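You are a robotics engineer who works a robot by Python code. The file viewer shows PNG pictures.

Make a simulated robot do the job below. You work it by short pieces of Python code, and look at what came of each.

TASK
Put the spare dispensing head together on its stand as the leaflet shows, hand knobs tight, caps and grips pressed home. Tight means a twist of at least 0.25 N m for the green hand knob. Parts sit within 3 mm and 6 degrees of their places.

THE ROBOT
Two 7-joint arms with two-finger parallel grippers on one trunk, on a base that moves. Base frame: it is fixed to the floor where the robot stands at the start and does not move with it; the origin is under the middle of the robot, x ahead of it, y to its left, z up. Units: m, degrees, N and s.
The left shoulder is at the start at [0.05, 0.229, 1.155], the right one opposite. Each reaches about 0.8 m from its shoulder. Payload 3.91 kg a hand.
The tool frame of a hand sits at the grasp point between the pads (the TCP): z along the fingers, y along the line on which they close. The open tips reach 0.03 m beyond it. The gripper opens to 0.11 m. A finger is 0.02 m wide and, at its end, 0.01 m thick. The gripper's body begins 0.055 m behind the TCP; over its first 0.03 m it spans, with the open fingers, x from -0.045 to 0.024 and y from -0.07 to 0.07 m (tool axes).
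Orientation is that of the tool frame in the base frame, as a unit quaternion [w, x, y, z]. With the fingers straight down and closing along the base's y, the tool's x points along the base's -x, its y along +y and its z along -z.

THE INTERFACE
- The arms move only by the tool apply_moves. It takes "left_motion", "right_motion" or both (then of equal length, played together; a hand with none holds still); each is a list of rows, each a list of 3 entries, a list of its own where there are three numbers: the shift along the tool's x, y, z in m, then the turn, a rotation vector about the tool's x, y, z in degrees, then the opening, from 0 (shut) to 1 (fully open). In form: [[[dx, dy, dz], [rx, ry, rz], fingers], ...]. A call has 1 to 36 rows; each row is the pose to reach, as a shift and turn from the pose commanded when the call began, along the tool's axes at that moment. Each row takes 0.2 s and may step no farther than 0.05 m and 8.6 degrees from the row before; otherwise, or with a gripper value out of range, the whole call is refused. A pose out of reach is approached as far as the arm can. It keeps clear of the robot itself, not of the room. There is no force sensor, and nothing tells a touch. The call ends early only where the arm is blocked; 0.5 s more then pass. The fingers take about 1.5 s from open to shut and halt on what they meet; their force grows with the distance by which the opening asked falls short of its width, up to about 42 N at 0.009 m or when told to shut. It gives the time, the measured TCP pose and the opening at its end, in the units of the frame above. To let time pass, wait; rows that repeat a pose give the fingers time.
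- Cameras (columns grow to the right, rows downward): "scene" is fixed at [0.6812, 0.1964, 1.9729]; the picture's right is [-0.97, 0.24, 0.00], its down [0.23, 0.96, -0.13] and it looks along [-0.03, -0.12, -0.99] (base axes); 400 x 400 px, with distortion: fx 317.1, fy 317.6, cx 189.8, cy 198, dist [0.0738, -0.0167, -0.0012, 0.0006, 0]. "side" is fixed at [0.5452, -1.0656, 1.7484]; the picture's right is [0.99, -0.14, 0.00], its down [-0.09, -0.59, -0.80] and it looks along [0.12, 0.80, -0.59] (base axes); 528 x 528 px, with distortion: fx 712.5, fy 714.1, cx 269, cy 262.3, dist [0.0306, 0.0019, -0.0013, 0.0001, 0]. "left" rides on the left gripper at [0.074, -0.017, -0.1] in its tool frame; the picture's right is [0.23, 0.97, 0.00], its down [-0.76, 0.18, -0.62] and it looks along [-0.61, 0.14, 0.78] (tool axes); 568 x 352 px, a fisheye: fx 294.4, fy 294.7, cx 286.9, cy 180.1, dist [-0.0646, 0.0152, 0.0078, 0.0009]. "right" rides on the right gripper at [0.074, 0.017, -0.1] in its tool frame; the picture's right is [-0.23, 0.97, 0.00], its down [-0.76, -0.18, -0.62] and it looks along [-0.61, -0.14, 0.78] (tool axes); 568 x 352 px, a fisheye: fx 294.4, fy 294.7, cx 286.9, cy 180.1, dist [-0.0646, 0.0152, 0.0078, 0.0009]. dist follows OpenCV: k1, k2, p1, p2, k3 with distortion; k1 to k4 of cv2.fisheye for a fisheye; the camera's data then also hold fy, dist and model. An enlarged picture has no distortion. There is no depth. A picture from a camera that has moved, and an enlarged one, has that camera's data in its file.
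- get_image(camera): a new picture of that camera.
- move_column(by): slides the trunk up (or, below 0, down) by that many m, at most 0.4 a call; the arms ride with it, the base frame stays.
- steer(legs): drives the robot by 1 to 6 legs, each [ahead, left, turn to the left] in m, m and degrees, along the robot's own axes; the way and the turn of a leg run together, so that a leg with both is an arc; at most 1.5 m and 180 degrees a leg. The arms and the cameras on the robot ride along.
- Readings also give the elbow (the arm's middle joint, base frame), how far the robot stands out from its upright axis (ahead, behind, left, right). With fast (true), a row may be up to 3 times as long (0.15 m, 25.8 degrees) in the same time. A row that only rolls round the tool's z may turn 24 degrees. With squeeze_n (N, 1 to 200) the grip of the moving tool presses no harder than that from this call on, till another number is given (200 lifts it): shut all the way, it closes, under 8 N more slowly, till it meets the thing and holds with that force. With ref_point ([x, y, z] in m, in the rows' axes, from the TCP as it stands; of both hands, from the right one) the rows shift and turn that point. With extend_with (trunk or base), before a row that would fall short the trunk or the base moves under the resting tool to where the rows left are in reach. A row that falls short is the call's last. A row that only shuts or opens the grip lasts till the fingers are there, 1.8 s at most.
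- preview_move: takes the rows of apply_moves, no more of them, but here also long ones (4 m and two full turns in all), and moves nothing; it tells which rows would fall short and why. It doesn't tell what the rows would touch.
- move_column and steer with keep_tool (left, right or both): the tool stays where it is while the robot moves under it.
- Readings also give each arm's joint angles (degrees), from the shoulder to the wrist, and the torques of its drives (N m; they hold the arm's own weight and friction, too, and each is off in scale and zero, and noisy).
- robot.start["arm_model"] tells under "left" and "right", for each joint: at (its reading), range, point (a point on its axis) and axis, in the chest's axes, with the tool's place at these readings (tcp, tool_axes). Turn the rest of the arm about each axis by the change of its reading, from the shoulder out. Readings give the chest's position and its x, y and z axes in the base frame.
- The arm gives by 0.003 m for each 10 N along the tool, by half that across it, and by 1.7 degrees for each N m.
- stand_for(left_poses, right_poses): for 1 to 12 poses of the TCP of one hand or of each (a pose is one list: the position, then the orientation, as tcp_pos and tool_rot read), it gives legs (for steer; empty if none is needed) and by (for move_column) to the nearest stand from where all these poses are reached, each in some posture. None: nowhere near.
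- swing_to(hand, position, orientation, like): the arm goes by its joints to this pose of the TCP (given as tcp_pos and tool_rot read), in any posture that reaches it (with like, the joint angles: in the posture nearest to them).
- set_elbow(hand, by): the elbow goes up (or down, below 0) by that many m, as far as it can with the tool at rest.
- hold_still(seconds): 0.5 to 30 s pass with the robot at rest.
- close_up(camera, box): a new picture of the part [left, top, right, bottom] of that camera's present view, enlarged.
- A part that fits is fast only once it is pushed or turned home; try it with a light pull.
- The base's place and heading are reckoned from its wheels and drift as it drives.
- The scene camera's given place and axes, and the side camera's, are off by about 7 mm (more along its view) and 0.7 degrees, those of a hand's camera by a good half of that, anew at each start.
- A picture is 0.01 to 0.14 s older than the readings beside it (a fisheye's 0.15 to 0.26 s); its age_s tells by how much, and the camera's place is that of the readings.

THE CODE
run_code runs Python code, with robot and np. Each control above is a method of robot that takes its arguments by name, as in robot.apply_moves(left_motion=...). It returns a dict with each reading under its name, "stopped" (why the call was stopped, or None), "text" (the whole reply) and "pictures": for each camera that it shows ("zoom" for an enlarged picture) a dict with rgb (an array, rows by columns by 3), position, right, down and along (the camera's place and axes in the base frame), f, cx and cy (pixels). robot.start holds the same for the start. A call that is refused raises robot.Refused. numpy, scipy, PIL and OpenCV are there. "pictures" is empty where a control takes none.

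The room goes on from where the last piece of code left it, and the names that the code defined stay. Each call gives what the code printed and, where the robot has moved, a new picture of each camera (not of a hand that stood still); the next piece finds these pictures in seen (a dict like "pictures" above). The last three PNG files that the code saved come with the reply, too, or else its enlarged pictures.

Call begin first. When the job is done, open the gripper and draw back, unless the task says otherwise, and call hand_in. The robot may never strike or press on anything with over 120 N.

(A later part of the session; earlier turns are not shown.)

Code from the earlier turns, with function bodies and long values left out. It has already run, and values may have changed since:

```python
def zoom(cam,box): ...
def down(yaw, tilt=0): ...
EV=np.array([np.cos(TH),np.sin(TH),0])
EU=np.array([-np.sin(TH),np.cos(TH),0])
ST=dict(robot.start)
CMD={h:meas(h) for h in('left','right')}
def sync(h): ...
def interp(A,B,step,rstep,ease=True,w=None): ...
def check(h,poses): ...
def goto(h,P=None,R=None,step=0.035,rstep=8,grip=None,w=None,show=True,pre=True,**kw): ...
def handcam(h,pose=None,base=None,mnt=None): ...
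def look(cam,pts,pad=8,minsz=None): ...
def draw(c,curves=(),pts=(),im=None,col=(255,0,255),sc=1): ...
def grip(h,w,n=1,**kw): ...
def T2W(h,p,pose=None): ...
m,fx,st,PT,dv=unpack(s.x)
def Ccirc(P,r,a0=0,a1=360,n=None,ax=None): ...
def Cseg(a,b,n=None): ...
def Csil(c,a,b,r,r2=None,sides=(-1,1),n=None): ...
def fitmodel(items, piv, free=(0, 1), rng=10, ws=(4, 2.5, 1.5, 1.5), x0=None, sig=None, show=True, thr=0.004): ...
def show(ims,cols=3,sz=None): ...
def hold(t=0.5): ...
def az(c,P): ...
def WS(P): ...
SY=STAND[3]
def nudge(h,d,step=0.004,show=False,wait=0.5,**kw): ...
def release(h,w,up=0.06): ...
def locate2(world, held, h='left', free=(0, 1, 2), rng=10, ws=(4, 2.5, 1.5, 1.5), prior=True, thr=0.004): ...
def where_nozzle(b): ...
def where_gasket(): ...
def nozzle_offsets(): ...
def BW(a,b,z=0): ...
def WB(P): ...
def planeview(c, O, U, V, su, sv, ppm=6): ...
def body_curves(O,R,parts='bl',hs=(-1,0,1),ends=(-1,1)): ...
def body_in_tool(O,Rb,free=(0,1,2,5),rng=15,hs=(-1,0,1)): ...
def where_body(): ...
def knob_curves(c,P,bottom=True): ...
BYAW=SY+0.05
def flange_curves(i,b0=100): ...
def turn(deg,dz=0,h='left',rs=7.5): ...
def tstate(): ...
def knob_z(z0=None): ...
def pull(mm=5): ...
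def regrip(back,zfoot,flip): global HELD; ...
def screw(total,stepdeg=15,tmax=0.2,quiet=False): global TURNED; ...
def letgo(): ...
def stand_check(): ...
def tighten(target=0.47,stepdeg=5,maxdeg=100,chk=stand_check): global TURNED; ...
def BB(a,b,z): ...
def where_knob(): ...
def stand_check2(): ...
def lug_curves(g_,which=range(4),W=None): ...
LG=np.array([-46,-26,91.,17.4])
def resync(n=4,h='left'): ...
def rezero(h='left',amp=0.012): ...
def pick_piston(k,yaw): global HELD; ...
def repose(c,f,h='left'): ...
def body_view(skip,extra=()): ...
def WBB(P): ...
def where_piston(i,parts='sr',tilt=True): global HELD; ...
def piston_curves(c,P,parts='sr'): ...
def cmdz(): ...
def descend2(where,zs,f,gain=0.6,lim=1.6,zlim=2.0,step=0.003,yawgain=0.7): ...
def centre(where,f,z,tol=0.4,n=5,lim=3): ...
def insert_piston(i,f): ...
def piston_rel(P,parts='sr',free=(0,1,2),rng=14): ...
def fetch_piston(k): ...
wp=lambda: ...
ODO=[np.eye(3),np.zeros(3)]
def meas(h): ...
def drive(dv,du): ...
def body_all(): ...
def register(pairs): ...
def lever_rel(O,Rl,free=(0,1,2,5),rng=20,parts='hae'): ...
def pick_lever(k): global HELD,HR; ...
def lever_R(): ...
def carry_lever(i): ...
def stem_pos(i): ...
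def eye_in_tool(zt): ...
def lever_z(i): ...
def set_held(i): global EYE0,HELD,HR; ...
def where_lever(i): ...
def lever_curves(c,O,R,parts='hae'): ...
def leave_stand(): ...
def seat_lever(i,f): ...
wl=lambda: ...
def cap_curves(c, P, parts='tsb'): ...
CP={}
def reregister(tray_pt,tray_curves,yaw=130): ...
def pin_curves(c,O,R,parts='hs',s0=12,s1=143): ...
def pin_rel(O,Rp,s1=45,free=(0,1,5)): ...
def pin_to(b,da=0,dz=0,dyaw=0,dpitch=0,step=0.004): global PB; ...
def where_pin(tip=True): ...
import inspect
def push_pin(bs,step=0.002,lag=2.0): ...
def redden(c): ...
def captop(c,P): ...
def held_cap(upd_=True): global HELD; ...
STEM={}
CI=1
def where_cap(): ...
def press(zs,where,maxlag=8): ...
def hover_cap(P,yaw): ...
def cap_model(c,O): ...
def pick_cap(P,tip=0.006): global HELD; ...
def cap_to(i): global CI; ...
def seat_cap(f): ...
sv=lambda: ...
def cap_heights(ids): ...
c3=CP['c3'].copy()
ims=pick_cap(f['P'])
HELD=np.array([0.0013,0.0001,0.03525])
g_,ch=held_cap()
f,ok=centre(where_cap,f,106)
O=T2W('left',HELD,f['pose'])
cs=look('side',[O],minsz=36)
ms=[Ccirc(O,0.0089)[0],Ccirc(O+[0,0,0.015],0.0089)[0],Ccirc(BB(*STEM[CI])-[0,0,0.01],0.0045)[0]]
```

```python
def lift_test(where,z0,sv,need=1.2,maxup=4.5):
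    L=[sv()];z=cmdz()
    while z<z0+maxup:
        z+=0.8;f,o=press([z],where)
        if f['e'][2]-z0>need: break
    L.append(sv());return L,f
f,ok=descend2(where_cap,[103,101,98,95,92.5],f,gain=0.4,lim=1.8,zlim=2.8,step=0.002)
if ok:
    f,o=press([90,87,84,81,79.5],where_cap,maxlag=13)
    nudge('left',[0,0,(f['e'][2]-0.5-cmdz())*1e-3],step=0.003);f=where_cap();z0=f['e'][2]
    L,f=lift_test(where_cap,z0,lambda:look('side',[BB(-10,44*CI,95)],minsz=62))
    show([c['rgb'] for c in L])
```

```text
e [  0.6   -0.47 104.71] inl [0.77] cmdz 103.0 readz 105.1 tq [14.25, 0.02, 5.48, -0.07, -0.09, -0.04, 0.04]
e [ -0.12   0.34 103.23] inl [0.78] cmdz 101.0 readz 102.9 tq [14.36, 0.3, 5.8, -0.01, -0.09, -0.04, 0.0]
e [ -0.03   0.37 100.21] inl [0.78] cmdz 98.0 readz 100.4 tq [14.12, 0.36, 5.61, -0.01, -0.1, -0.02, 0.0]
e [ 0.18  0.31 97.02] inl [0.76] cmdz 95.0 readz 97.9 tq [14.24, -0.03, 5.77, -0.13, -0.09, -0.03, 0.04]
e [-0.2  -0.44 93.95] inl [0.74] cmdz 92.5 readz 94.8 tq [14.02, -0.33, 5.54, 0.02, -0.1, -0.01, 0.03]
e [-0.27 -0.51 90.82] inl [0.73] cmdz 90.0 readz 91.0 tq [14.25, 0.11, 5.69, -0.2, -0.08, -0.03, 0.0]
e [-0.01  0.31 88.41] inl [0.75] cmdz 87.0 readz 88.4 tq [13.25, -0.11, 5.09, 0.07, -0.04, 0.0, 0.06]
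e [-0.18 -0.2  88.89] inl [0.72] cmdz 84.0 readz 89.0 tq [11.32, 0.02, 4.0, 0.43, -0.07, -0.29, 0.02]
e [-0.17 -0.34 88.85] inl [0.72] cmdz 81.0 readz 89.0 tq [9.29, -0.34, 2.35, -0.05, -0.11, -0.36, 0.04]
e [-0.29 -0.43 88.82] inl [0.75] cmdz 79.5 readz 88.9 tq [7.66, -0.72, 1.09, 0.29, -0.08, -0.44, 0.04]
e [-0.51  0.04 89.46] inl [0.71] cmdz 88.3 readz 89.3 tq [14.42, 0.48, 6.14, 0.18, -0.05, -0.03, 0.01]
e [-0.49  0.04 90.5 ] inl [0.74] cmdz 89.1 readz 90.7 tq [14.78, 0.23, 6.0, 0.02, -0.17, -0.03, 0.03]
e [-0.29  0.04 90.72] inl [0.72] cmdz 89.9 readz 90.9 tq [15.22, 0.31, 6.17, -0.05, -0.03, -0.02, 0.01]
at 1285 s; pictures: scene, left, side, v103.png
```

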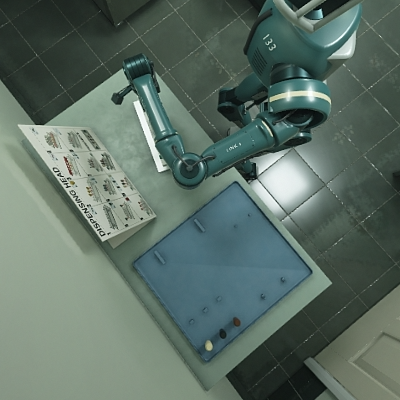

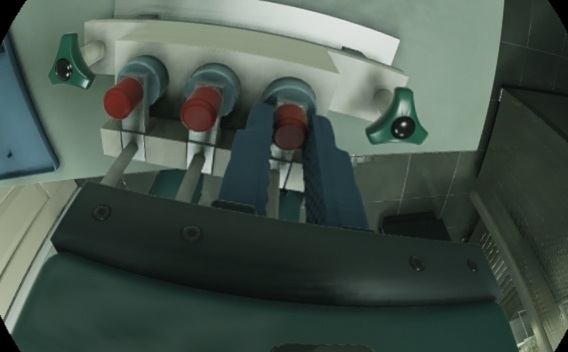

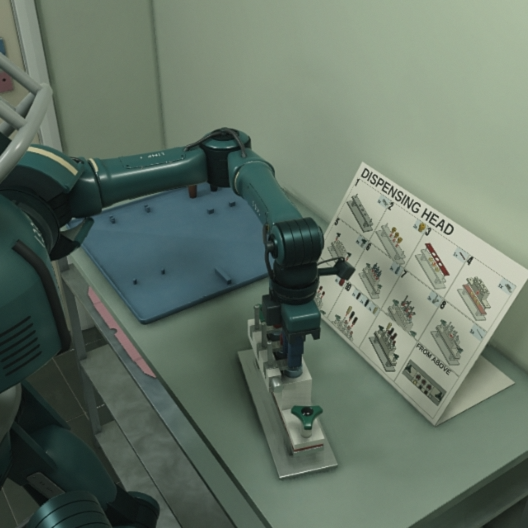

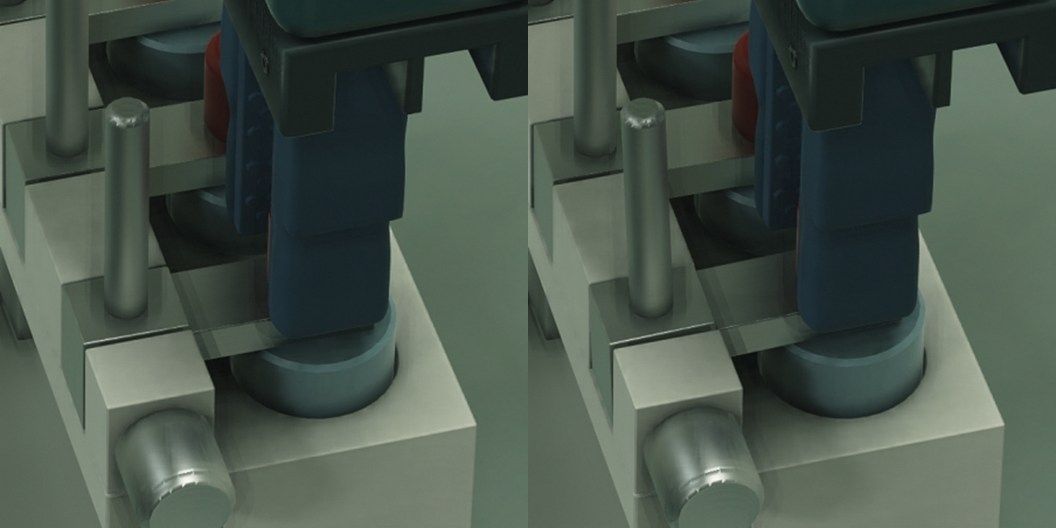

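```python
f,o=press([87,81,87.6],where_cap,maxlag=13)
release('left',0.030,up=0.075)
goto('left',BB(0,0,195),show=False);goto('left',BB(0,10,200),show=False);goto('left',BB(0,20,200),show=False);hold();resync(3)
CI=0
show(cap_heights([1,0,-1]),cols=3)
```

```text
e [-0.69  0.18 89.16] inl [0.76] cmdz 87.0 readz 88.7 tq [13.15, -0.11, 4.82, 0.0, -0.04, -0.06, 0.03]
e [-0.57 -0.34 89.02] inl [0.73] cmdz 81.0 readz 89.3 tq [8.32, -0.17, 2.09, 0.23, -0.15, -0.53, 0.02]
e [-0.75 -0.01 89.15] inl [0.74] cmdz 87.6 readz 89.4 tq [13.82, -0.58, 5.57, -0.09, 0.0, 0.03, 0.02]
resync [3.8 1.5 1.8] [-0.07 -0.2   0.01]
cap 1 [ 0.19 44.86 90.86] 0.62
cap 0 [ 0.29 -0.32 90.85] 0.66
cap -1 [ -0.37 -44.04  90.9 ] 0.56
at 1297 s; pictures: scene, left, side, v104.png
```

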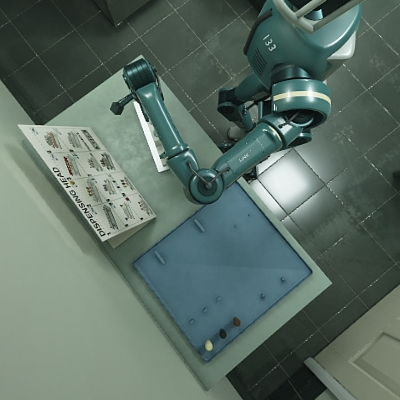

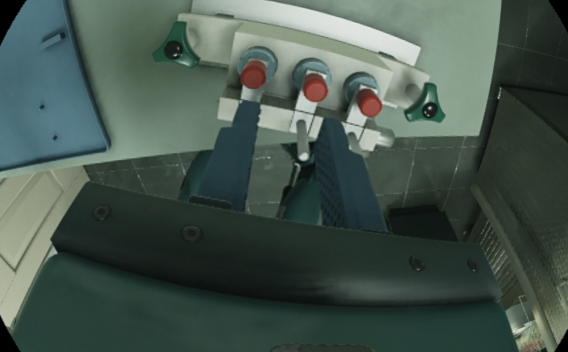

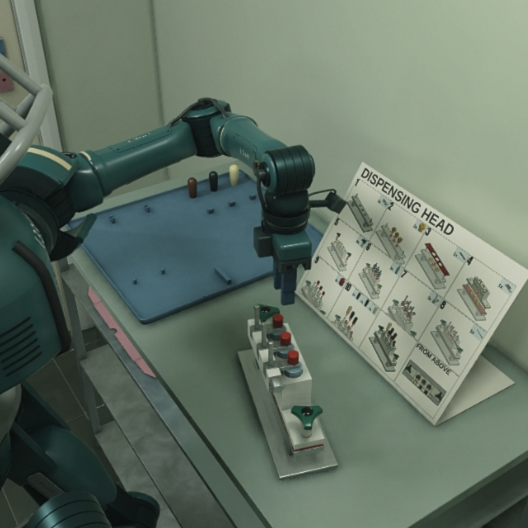

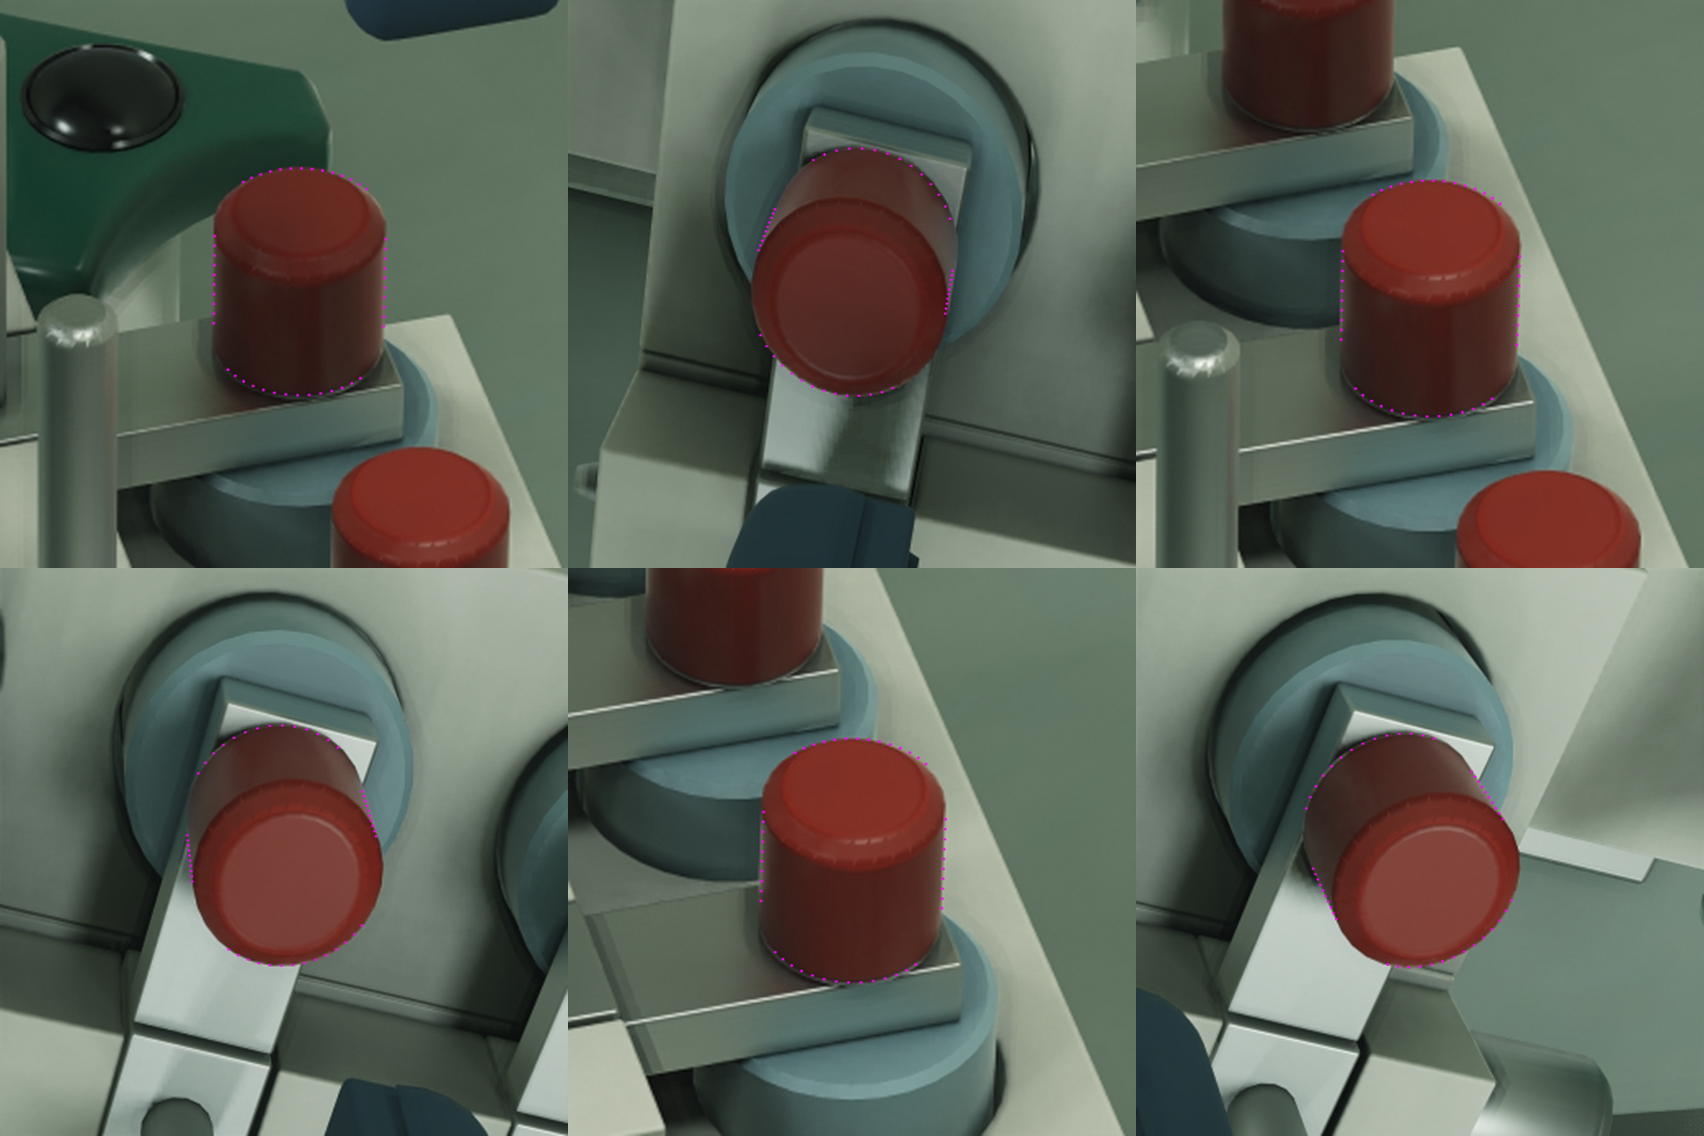

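```python
CI=1;STEM[1]=np.array([0.2,44.8,102.6]);HELD=np.array([0,0.00015,0.0355]);R=down(BYAW+180)
goto('left',BB(0,44.8,150)-R@HELD,R,show=False);hold();f=where_cap()
f,ok=descend2(where_cap,[125,110],f,lim=4,zlim=3.5,step=0.006)
f,ok=centre(where_cap,f,110,tol=0.8,n=3)
f,ok=descend2(where_cap,[99,91],f,lim=2.5,zlim=3,step=0.004)
if ok:
    grip('left',0,squeeze_n=25);hold();grip('left',0,squeeze_n=200);f=where_cap();z0=f['e'][2];zc=cmdz()
    f,o=press([zc-3,zc-6,zc-9],where_cap,maxlag=13)
    nudge('left',[0,0,(zc-1-cmdz())*1e-3],step=0.003);f=where_cap();z0=f['e'][2]
    L,f=lift_test(where_cap,z0,lambda:look('side',[BB(-10,44*CI,105)],minsz=62))
    show([c['rgb'] for c in L])
```

```text
e [ -2.44  -0.92 150.27] inl [0.84] cmdz 150.0 readz 150.2 tq [12.62, -0.64, 5.23, -0.74, -0.1, 0.0, 0.06]
e [ -2.47   0.18 123.97] inl [0.76] cmdz 125.0 readz 124.5 tq [12.84, 0.06, 5.37, -0.3, -0.1, -0.03, 0.02]
e [ -0.73   0.77 109.03] inl [0.74] cmdz 110.0 readz 109.1 tq [12.76, 0.21, 5.27, -0.33, -0.12, 0.0, 0.07]
e [-0.5  -0.91 98.21] inl [0.68] cmdz 99.0 readz 98.0 tq [12.39, 0.6, 5.38, -0.24, -0.11, -0.02, 0.02]
e [-0.21  0.13 89.69] inl [0.68] cmdz 91.0 readz 89.2 tq [12.5, 0.41, 5.49, 0.06, -0.12, 0.0, 0.05]
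e [-0.1  -0.07 89.79] inl [0.76] cmdz 91.0 readz 89.3 tq [12.02, 0.19, 5.4, 0.02, -0.12, 0.01, 0.04]
e [ 0.26 -0.45 89.7 ] inl [0.77] cmdz 88.0 readz 89.3 tq [9.99, 0.16, 3.9, 0.03, -0.16, -0.21, 0.01]
e [-0.02 -0.53 89.61] inl [0.76] cmdz 85.0 readz 89.8 tq [8.31, -0.27, 2.79, 0.0, -0.02, -0.28, 0.01]
e [-0.07 -0.7  89.6 ] inl [0.76] cmdz 82.0 readz 89.8 tq [6.1, -0.43, 1.05, 0.47, -0.08, -0.43, 0.01]
e [-0.13 -0.63 89.73] inl [0.76] cmdz 90.0 readz 89.9 tq [11.06, 0.62, 4.89, 0.07, 0.04, -0.08, 0.02]
e [-0.18 -0.57 89.75] inl [0.75] cmdz 90.8 readz 89.9 tq [11.11, 0.07, 4.58, 0.21, 0.04, -0.08, 0.03]
e [-0.29 -0.43 90.83] inl [0.78] cmdz 91.6 readz 91.5 tq [12.75, 0.59, 5.91, -0.08, -0.13, -0.01, 0.02]
e [-0.35 -1.02 91.73] inl [0.75] cmdz 92.4 readz 92.4 tq [13.11, -0.29, 6.11, 0.09, -0.02, -0.13, 0.01]
at 1319 s; pictures: scene, left, side, v105.png
```

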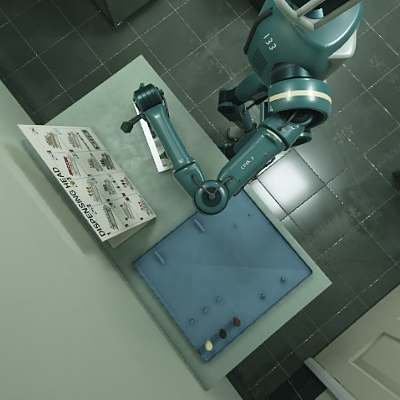

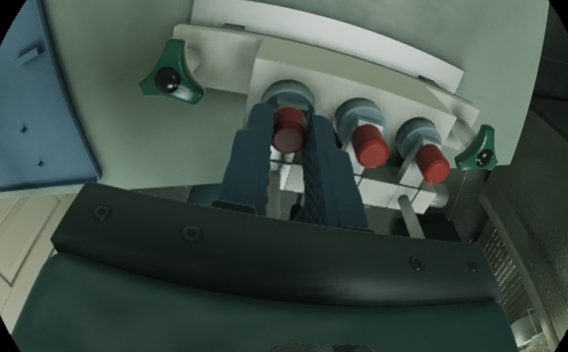

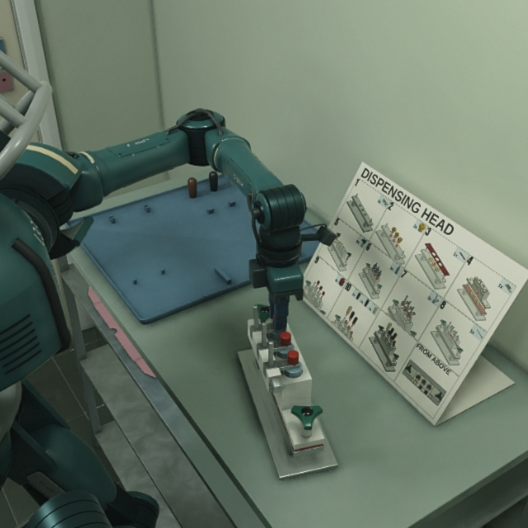

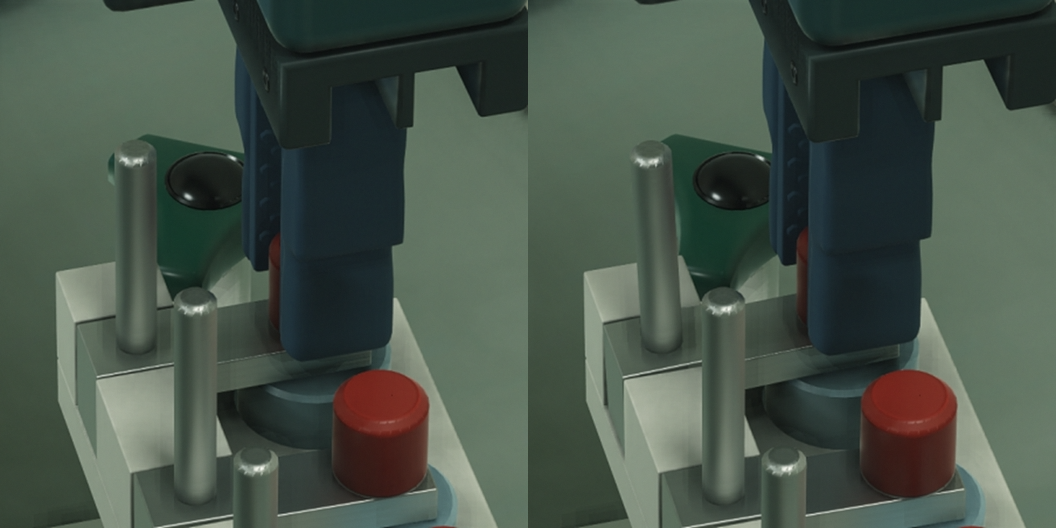

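```python
f,o=press([89,84,90.3],where_cap,maxlag=13)
release('left',0.030,up=0.075)
goto('left',BB(-36,10,225),show=False,grip=1.0);goto('left',BB(-40,0,220),show=False);goto('left',BB(-36,0,215),show=False);hold(1);resync(3)
def post_curves(c,T,top=True):
    a=az(c,T);cu=Csil(c,T-[0,0,0.040],T-[0,0,0.003],0.004,n=20)
    if top: cu+=[Ccirc(T-[0,0,0.0003],0.003,a+120,a+240,n=8)]
    return cu
ch,cu=body_all();fb=locate2([(ch,cu)],[],free=(0,1,2,5),rng=10);print(fb['x'],fb['inl'])
POST={};ims=[]
for i in(1,0,-1):
    T=BB(-36,44*i,139);cs=look('side',[T,T-[0,0,0.045]],pad=4,minsz=40);ch=handcam('left',fb['pose'],look('left',[T,T-[0,0,0.045]],minsz=60))
    g=fitmodel([(cs,post_curves(cs,T)),(ch,post_curves(ch,T))],T,free=(0,1,2,3,4),rng=6,show=False,thr=0.002);POST[i]=WBB(g['P'])
    print(i,np.round(POST[i],2),np.round(g['x'][3:5],2),round(g['inl'],2));ims+=g['ims']
show(ims)
print(ST['robot x, y, heading'],[k for k in ST])
```

```text
e [-0.15 -0.19 89.83] inl [0.75] cmdz 89.0 readz 90.1 tq [10.56, 0.65, 3.9, -0.06, -0.19, 0.06, 0.05]
e [-0.01 -0.83 89.69] inl [0.78] cmdz 84.0 readz 89.2 tq [8.49, 0.14, 2.55, 0.07, -0.27, -0.41, 0.02]
e [ 0.03 -0.17 89.82] inl [0.76] cmdz 90.3 readz 89.9 tq [11.18, 0.62, 4.73, -0.08, -0.17, 0.11, 0.0]
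resync [-1.8 -0.4 -0.8] [-0.01  0.19  0.24]
[-1.2724 -0.7951  1.5163 -0.0011  0.0191 -0.0632] [0.88]
1 [-35.77  43.76 139.9 ] [-0.03  0.18] 0.81
0 [-35.39   0.32 139.74] [-0.17  0.22] 0.85
-1 [-36.05 -43.77 139.28] [-0.26  0.03] 0.83
[0.2351, -0.2717, -15.5] ['stopped', 'text', 't', 'left_tcp_pos', 'left_tool_rot', 'left_gripper_width', 'left_joint angles', 'left_joint torques', 'left_elbow', 'right_tcp_pos', 'right_tool_rot', 'right_gripper_width', 'right_joint angles', 'right_joint torques', 'right_elbow', 'trunk travel left (down, up)', 'robot x, y, heading', 'stands out', 'chest position', 'chest axes']
at 1332 s; pictures: scene, left, side, v106.png
```

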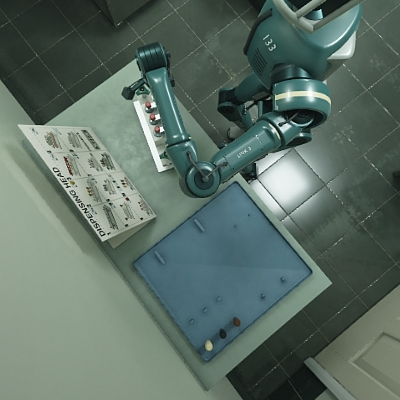

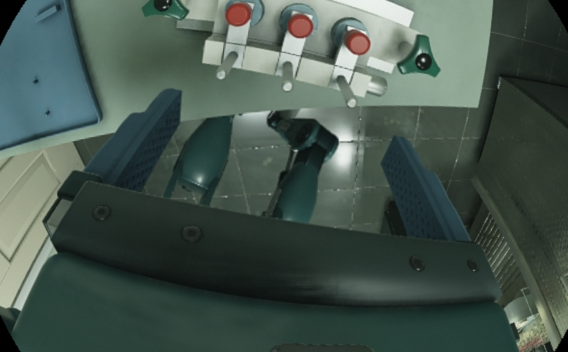

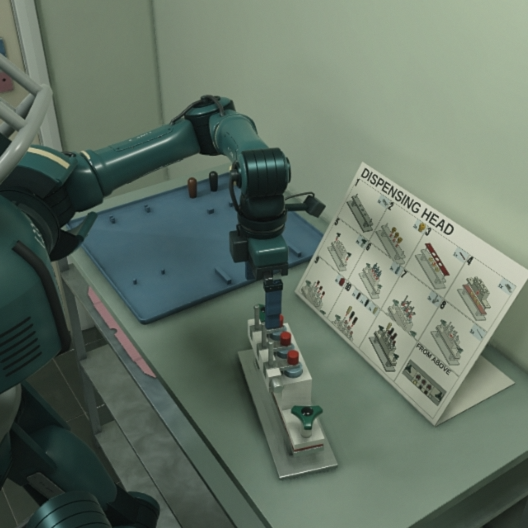

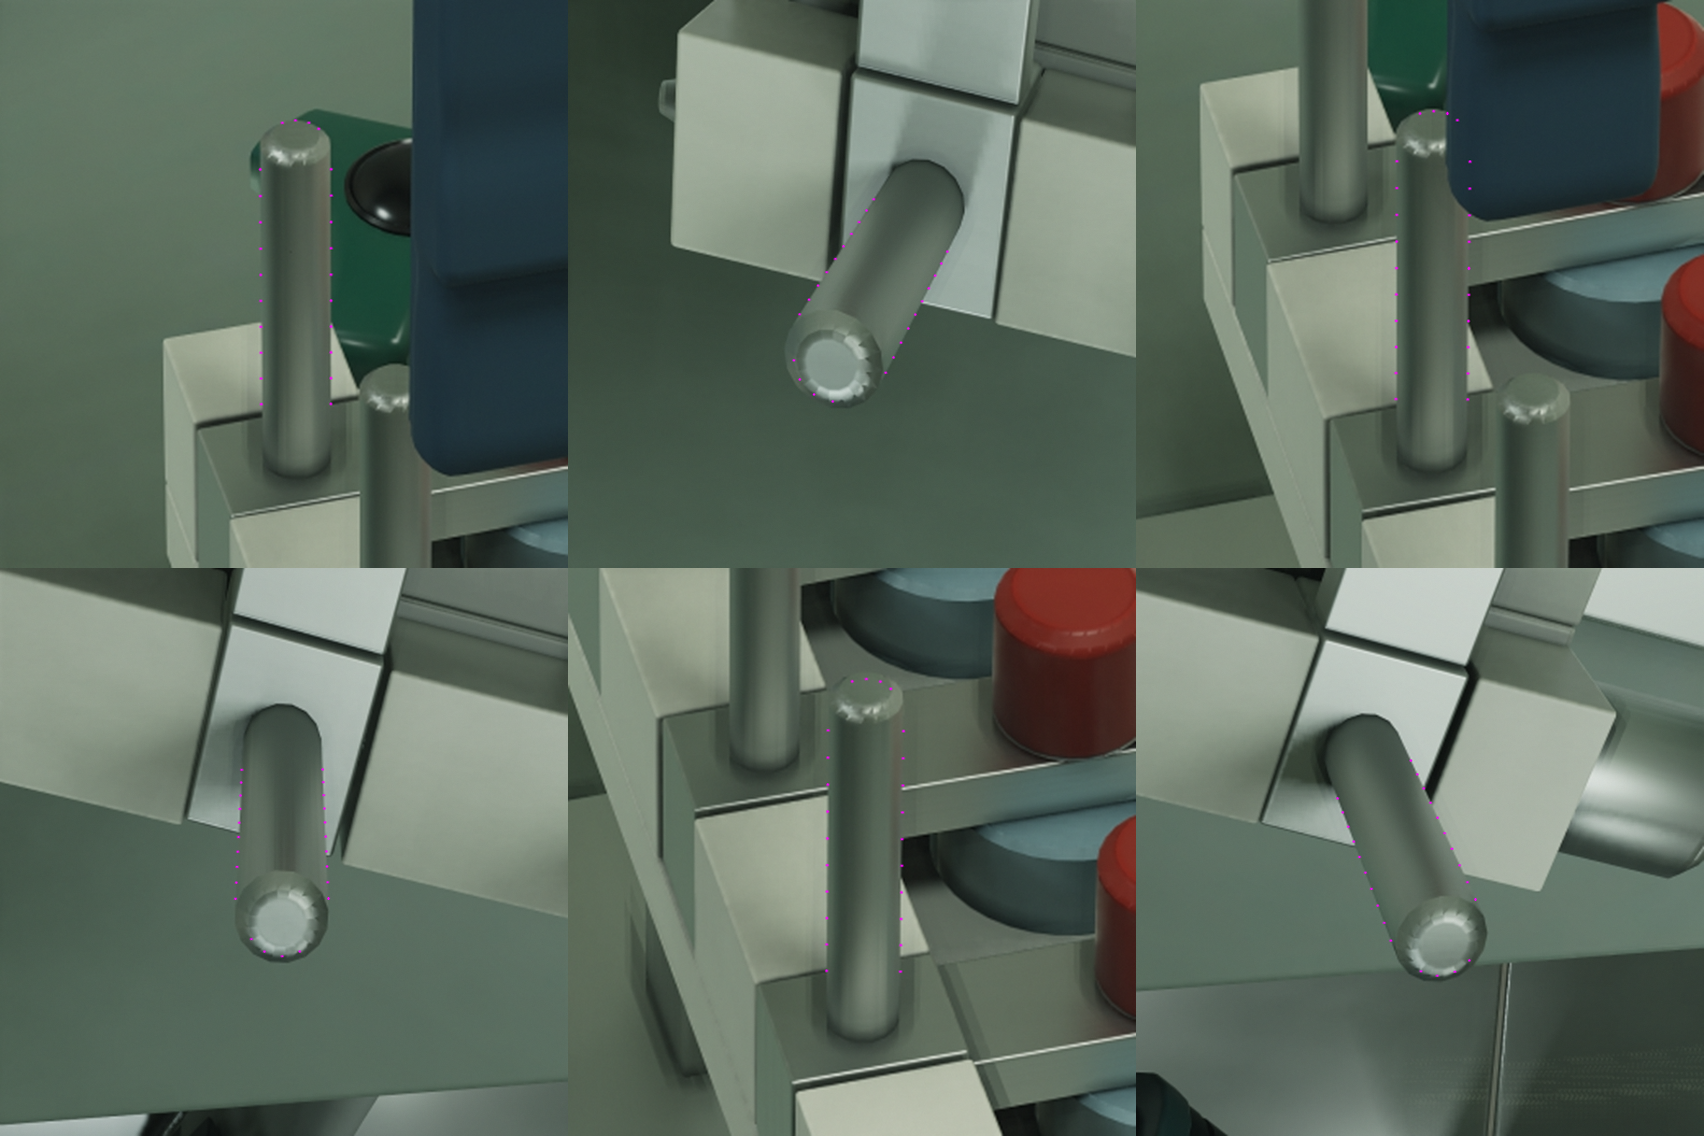

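```python
goto('left',[0.65,-0.03,1.10],down(170),show=False,grip=0.5);goto('left',[0.64,0.15,1.05],down(150),show=False);hold()
ims=[zoom('side',b)['rgb'] for b in ([385,335,470,420],[355,310,430,385],[320,275,385,340])]
show(ims,cols=3)
```

```text
at 1338 s; pictures: scene, left, side, v107.png
```

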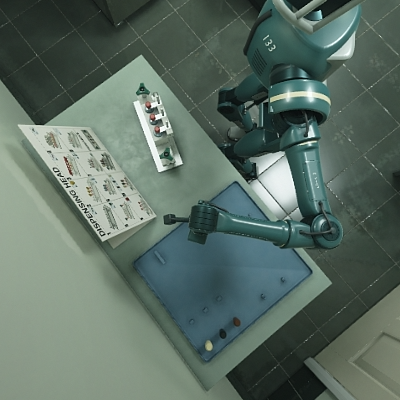

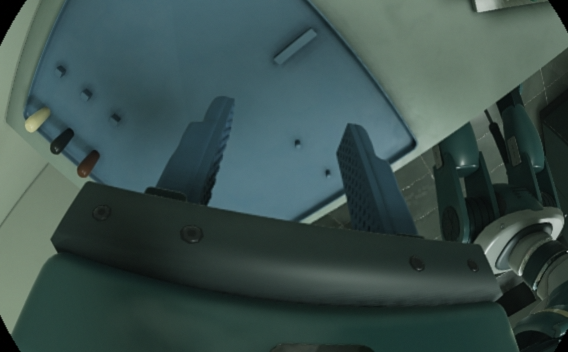

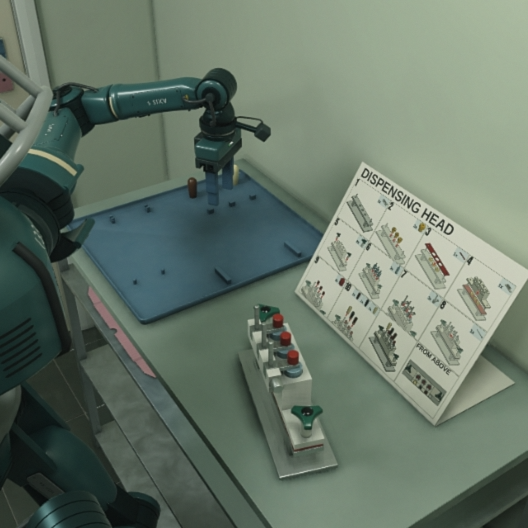

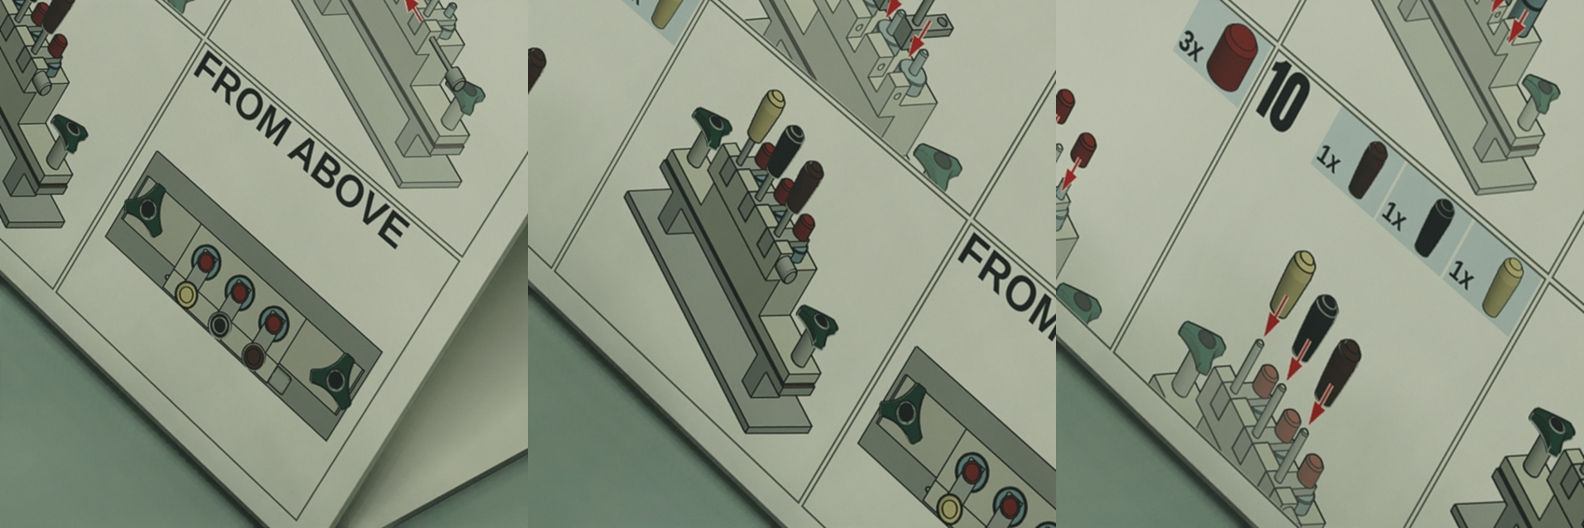

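```python
print(PT)
for k in PT: print(k,np.round([PT[k]@EV,PT[k]@EU],3))
for i in(1,0,-1): p=BB(-36,44*i,140);print(i,np.round([p@EV,p@EU,p[2]],3))
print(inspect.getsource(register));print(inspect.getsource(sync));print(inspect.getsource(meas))
print(ST['chest position'],ST['chest axes'],ST['stands out'],ST['right_tcp_pos'],ST['right_elbow'])
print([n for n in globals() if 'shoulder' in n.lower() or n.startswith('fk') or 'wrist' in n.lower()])
```

```text
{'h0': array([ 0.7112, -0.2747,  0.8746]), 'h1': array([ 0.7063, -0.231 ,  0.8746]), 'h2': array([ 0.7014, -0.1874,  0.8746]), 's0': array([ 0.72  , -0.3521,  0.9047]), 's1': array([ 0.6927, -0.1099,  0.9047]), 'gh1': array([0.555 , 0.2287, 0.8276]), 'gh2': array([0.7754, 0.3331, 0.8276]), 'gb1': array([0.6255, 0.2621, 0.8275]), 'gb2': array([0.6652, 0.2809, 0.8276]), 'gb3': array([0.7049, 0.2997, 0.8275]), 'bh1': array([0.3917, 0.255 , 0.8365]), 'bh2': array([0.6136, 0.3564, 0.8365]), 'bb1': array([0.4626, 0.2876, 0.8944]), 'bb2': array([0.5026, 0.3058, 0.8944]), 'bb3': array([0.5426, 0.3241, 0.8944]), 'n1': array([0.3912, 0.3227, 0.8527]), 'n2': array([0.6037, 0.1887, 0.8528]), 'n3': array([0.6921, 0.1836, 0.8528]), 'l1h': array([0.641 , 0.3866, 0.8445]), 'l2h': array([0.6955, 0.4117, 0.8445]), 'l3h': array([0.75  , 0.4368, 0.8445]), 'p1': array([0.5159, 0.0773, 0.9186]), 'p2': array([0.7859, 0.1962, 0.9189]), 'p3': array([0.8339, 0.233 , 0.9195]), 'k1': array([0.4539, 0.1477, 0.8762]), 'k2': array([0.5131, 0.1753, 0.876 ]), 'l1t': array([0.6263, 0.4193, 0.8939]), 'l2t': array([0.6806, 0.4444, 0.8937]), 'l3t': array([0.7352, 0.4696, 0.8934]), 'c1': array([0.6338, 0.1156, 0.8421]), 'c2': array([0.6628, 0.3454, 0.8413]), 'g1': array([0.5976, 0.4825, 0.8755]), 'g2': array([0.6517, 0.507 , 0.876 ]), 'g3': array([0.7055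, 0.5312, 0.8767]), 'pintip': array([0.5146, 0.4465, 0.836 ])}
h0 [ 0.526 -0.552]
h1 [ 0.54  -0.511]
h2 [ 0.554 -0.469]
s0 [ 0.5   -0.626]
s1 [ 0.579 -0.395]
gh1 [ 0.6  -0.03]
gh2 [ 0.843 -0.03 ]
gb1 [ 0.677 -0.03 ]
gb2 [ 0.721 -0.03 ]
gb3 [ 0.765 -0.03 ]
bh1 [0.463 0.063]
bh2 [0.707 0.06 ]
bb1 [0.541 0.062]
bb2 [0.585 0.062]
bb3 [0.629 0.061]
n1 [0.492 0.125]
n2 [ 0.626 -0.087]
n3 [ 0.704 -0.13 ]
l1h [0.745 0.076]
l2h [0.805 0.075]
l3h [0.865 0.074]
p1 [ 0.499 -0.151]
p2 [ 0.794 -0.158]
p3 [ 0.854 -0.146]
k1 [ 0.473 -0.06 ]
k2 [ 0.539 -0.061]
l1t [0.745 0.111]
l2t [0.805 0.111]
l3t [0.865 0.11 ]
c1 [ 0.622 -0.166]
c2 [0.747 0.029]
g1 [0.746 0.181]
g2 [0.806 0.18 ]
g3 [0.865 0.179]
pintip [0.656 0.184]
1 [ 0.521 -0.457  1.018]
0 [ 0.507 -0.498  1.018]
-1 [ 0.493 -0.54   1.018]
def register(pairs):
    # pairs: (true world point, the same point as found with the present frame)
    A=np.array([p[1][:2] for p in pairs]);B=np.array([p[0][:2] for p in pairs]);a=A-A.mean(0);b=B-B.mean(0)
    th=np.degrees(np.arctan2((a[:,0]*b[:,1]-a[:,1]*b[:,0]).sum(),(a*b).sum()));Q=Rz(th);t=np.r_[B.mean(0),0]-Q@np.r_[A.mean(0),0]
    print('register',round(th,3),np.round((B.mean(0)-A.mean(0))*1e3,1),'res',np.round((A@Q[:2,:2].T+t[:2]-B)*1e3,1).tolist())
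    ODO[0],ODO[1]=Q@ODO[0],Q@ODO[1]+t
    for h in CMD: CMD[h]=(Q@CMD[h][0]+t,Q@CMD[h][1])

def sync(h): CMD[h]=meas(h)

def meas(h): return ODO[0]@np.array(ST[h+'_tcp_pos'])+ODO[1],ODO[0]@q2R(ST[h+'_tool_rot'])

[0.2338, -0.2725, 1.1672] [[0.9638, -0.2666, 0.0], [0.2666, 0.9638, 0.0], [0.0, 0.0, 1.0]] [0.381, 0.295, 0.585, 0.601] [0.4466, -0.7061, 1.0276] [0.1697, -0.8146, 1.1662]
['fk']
at 1338 s; pictures: none, as the robot has not moved
```

```python
goto('left',[0.66,0.0,1.10],down(165),show=False)
drive(0.003,0.17)
print(ST['stopped'])
show([zoom('scene',[190,0,370,180])['rgb']])
```

```text
[  0.2351  -0.2717 -15.5   ] [0.164, -0.1165, -15.8]
None
at 1342 s; pictures: scene, right, left, side, v108.png
```

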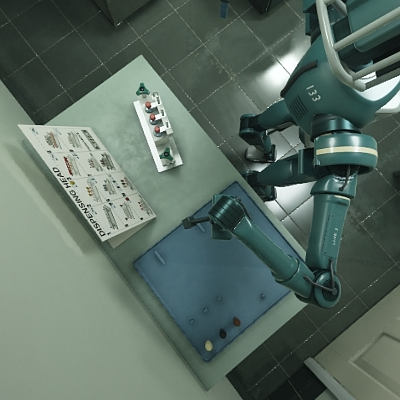

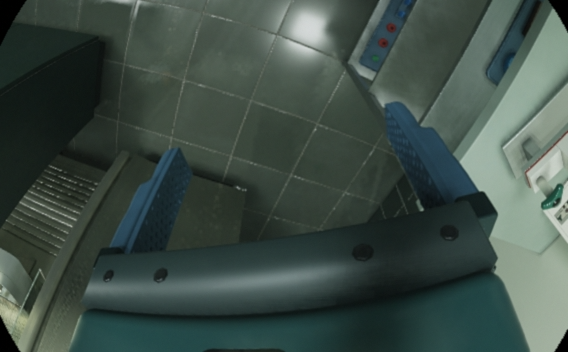

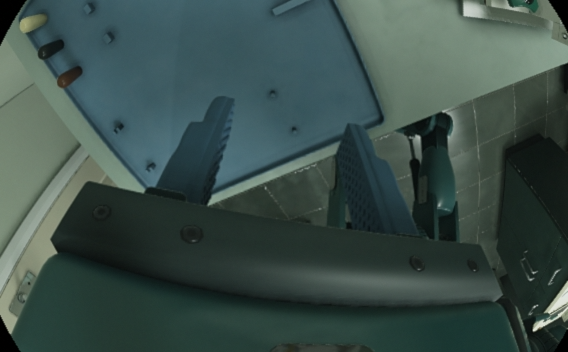

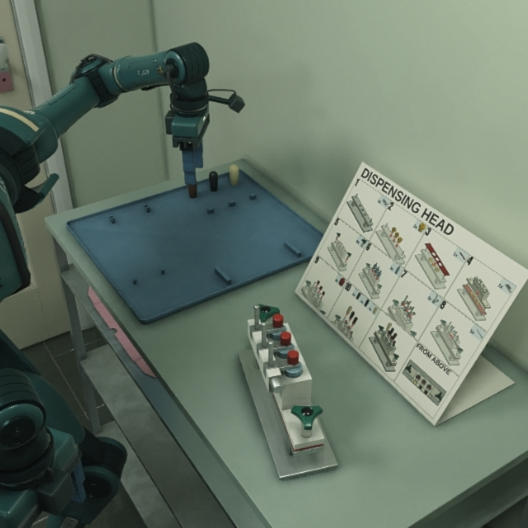

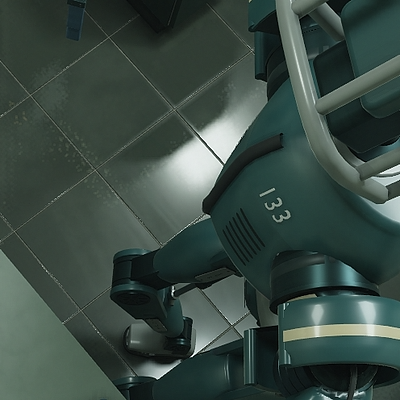

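```python
drive(0.002,0.09)
print(ST['stopped'])
rezero()
show([zoom('scene',[210,120,330,240])['rgb'],zoom('side',[0,330,180,510])['rgb']])
```

```text
[  0.164   -0.1165 -15.8   ] [0.1271, -0.0394, -15.8]
None
resync [-0.3  2.   0.3] [-0.02  0.02 -0.08]
at 1348 s; pictures: scene, right, left, side, v109.png
```

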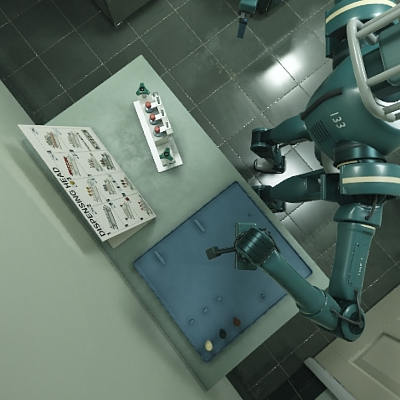

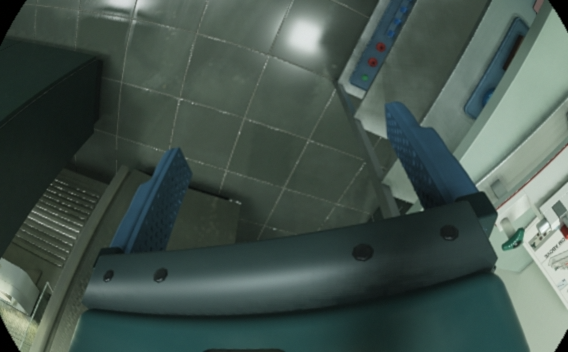

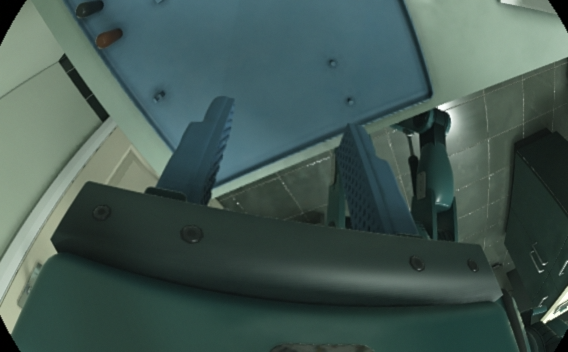

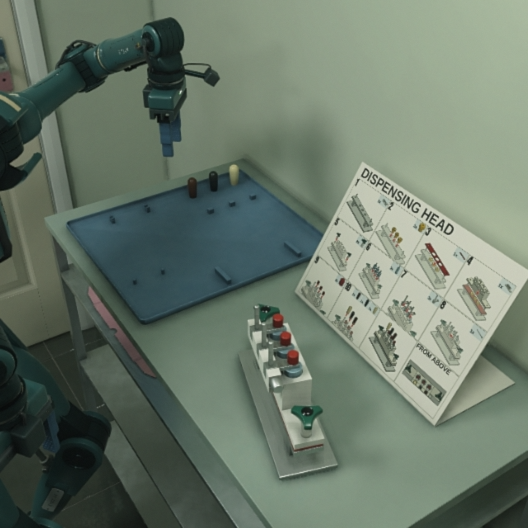

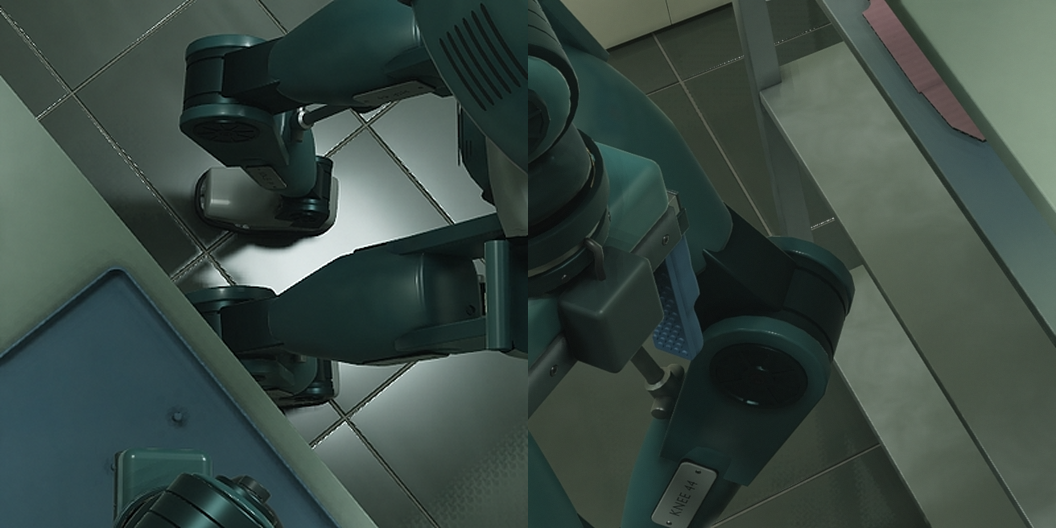

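```python
goto('left',[0.63,0.0,1.10],down(165),show=False,grip=1.0)
goto('left',BB(-30,70,200),down(SY+180));hold(1)
ch=look('left',[BB(a,b,z) for a,z in((-46,91),(24,70)) for b in(-68,68)],pad=25)
cu=[Cseg(BB(24,-65,69.6),BB(24,65,69.6),50)]+[Cseg(BB(-20,68,69.6),BB(23,68,69.6),20)]+lug_curves(LG)
ch=handcam('left',meas('left'),ch);f1=fitmodel([(ch,cu)],BB(0,0,80),free=(0,1,2,5),rng=40,sig=[15,15,1,1,1,2])
show(f1['ims'])
```

```text
left P[ 0.6723 -0.1647  1.0754] dP(mm)[ 3.  -1.2 -2.4] dR[ 0.12 -0.11  0.06] w=0.1100 q=[99.6, 6.1, -87.1, 56.3, -84.3, 98.5, 73.3]
fit [ 1.34 -1.38 -0.02  0.    0.   -0.08] P [ 0.7084 -0.2311  0.9578] inl 0.90 mad 0.14
at 1353 s; pictures: scene, left, side, v110.png
```

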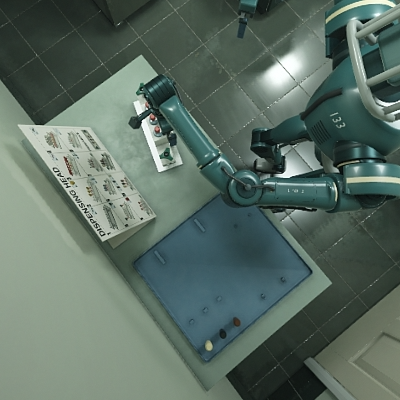

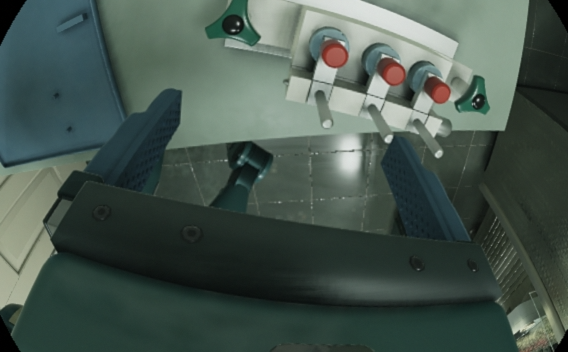

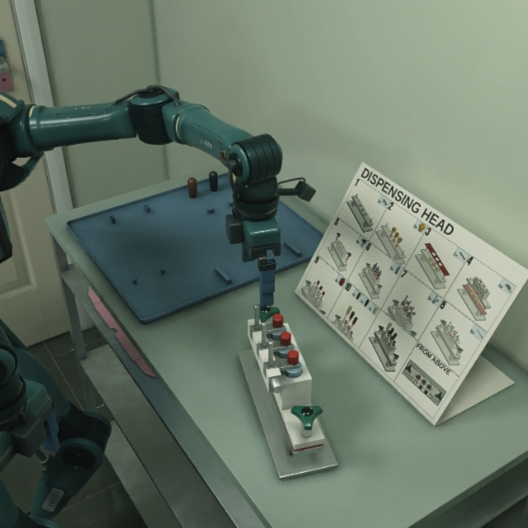

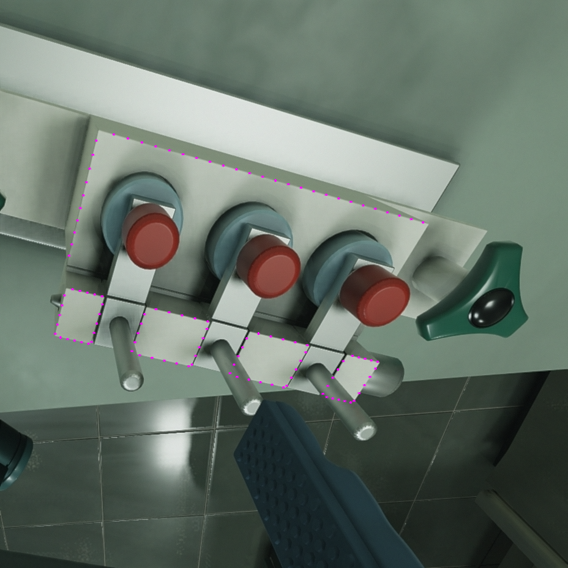

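```python
def shift_frame(d):
    ODO[1]=ODO[1]+d
    for h in CMD: CMD[h]=(CMD[h][0]+d,CMD[h][1])
shift_frame(np.r_[-f1['x'][:2]*1e-3,0])
def reach(P,R):
    c=check('left',interp(CMD['left'],(np.array(P),R),0.3,40));return c['text'][:400]
print(reach(BB(-36,44,215),down(BYAW+90)))
goto('left',[0.63,0.0,1.10],down(150),show=False,grip=0.4)
goto('left',[0.64,0.25,1.03],down(130),show=False)
g3=PT['g3'].copy()
goto('left',[0.66,0.44,0.98],down(115.3));resync(3)
print(reach(np.r_[g3[:2],0.94],down(115.3)));print(reach(np.r_[g3[:2],0.878],down(115.3)));print(ST['chest position'],ST['trunk travel left (down, up)'])
```

```text
every row is in reach
left P[0.6602 0.4396 0.9778] dP(mm)[ 0.2 -0.4 -2.2] dR[0.03 0.25 0.09] w=0.0441 q=[84.1, 85.8, -83.1, 77.2, -90.7, 91.2, -57.4]
resync [-0.5  0.   0.4] [-0.02  0.1   0.05]
every row is in reach
every row is in reach
[0.1256, -0.0369, 1.1653] [-0.387, 0.116]
at 1359 s; pictures: scene, left, side
```

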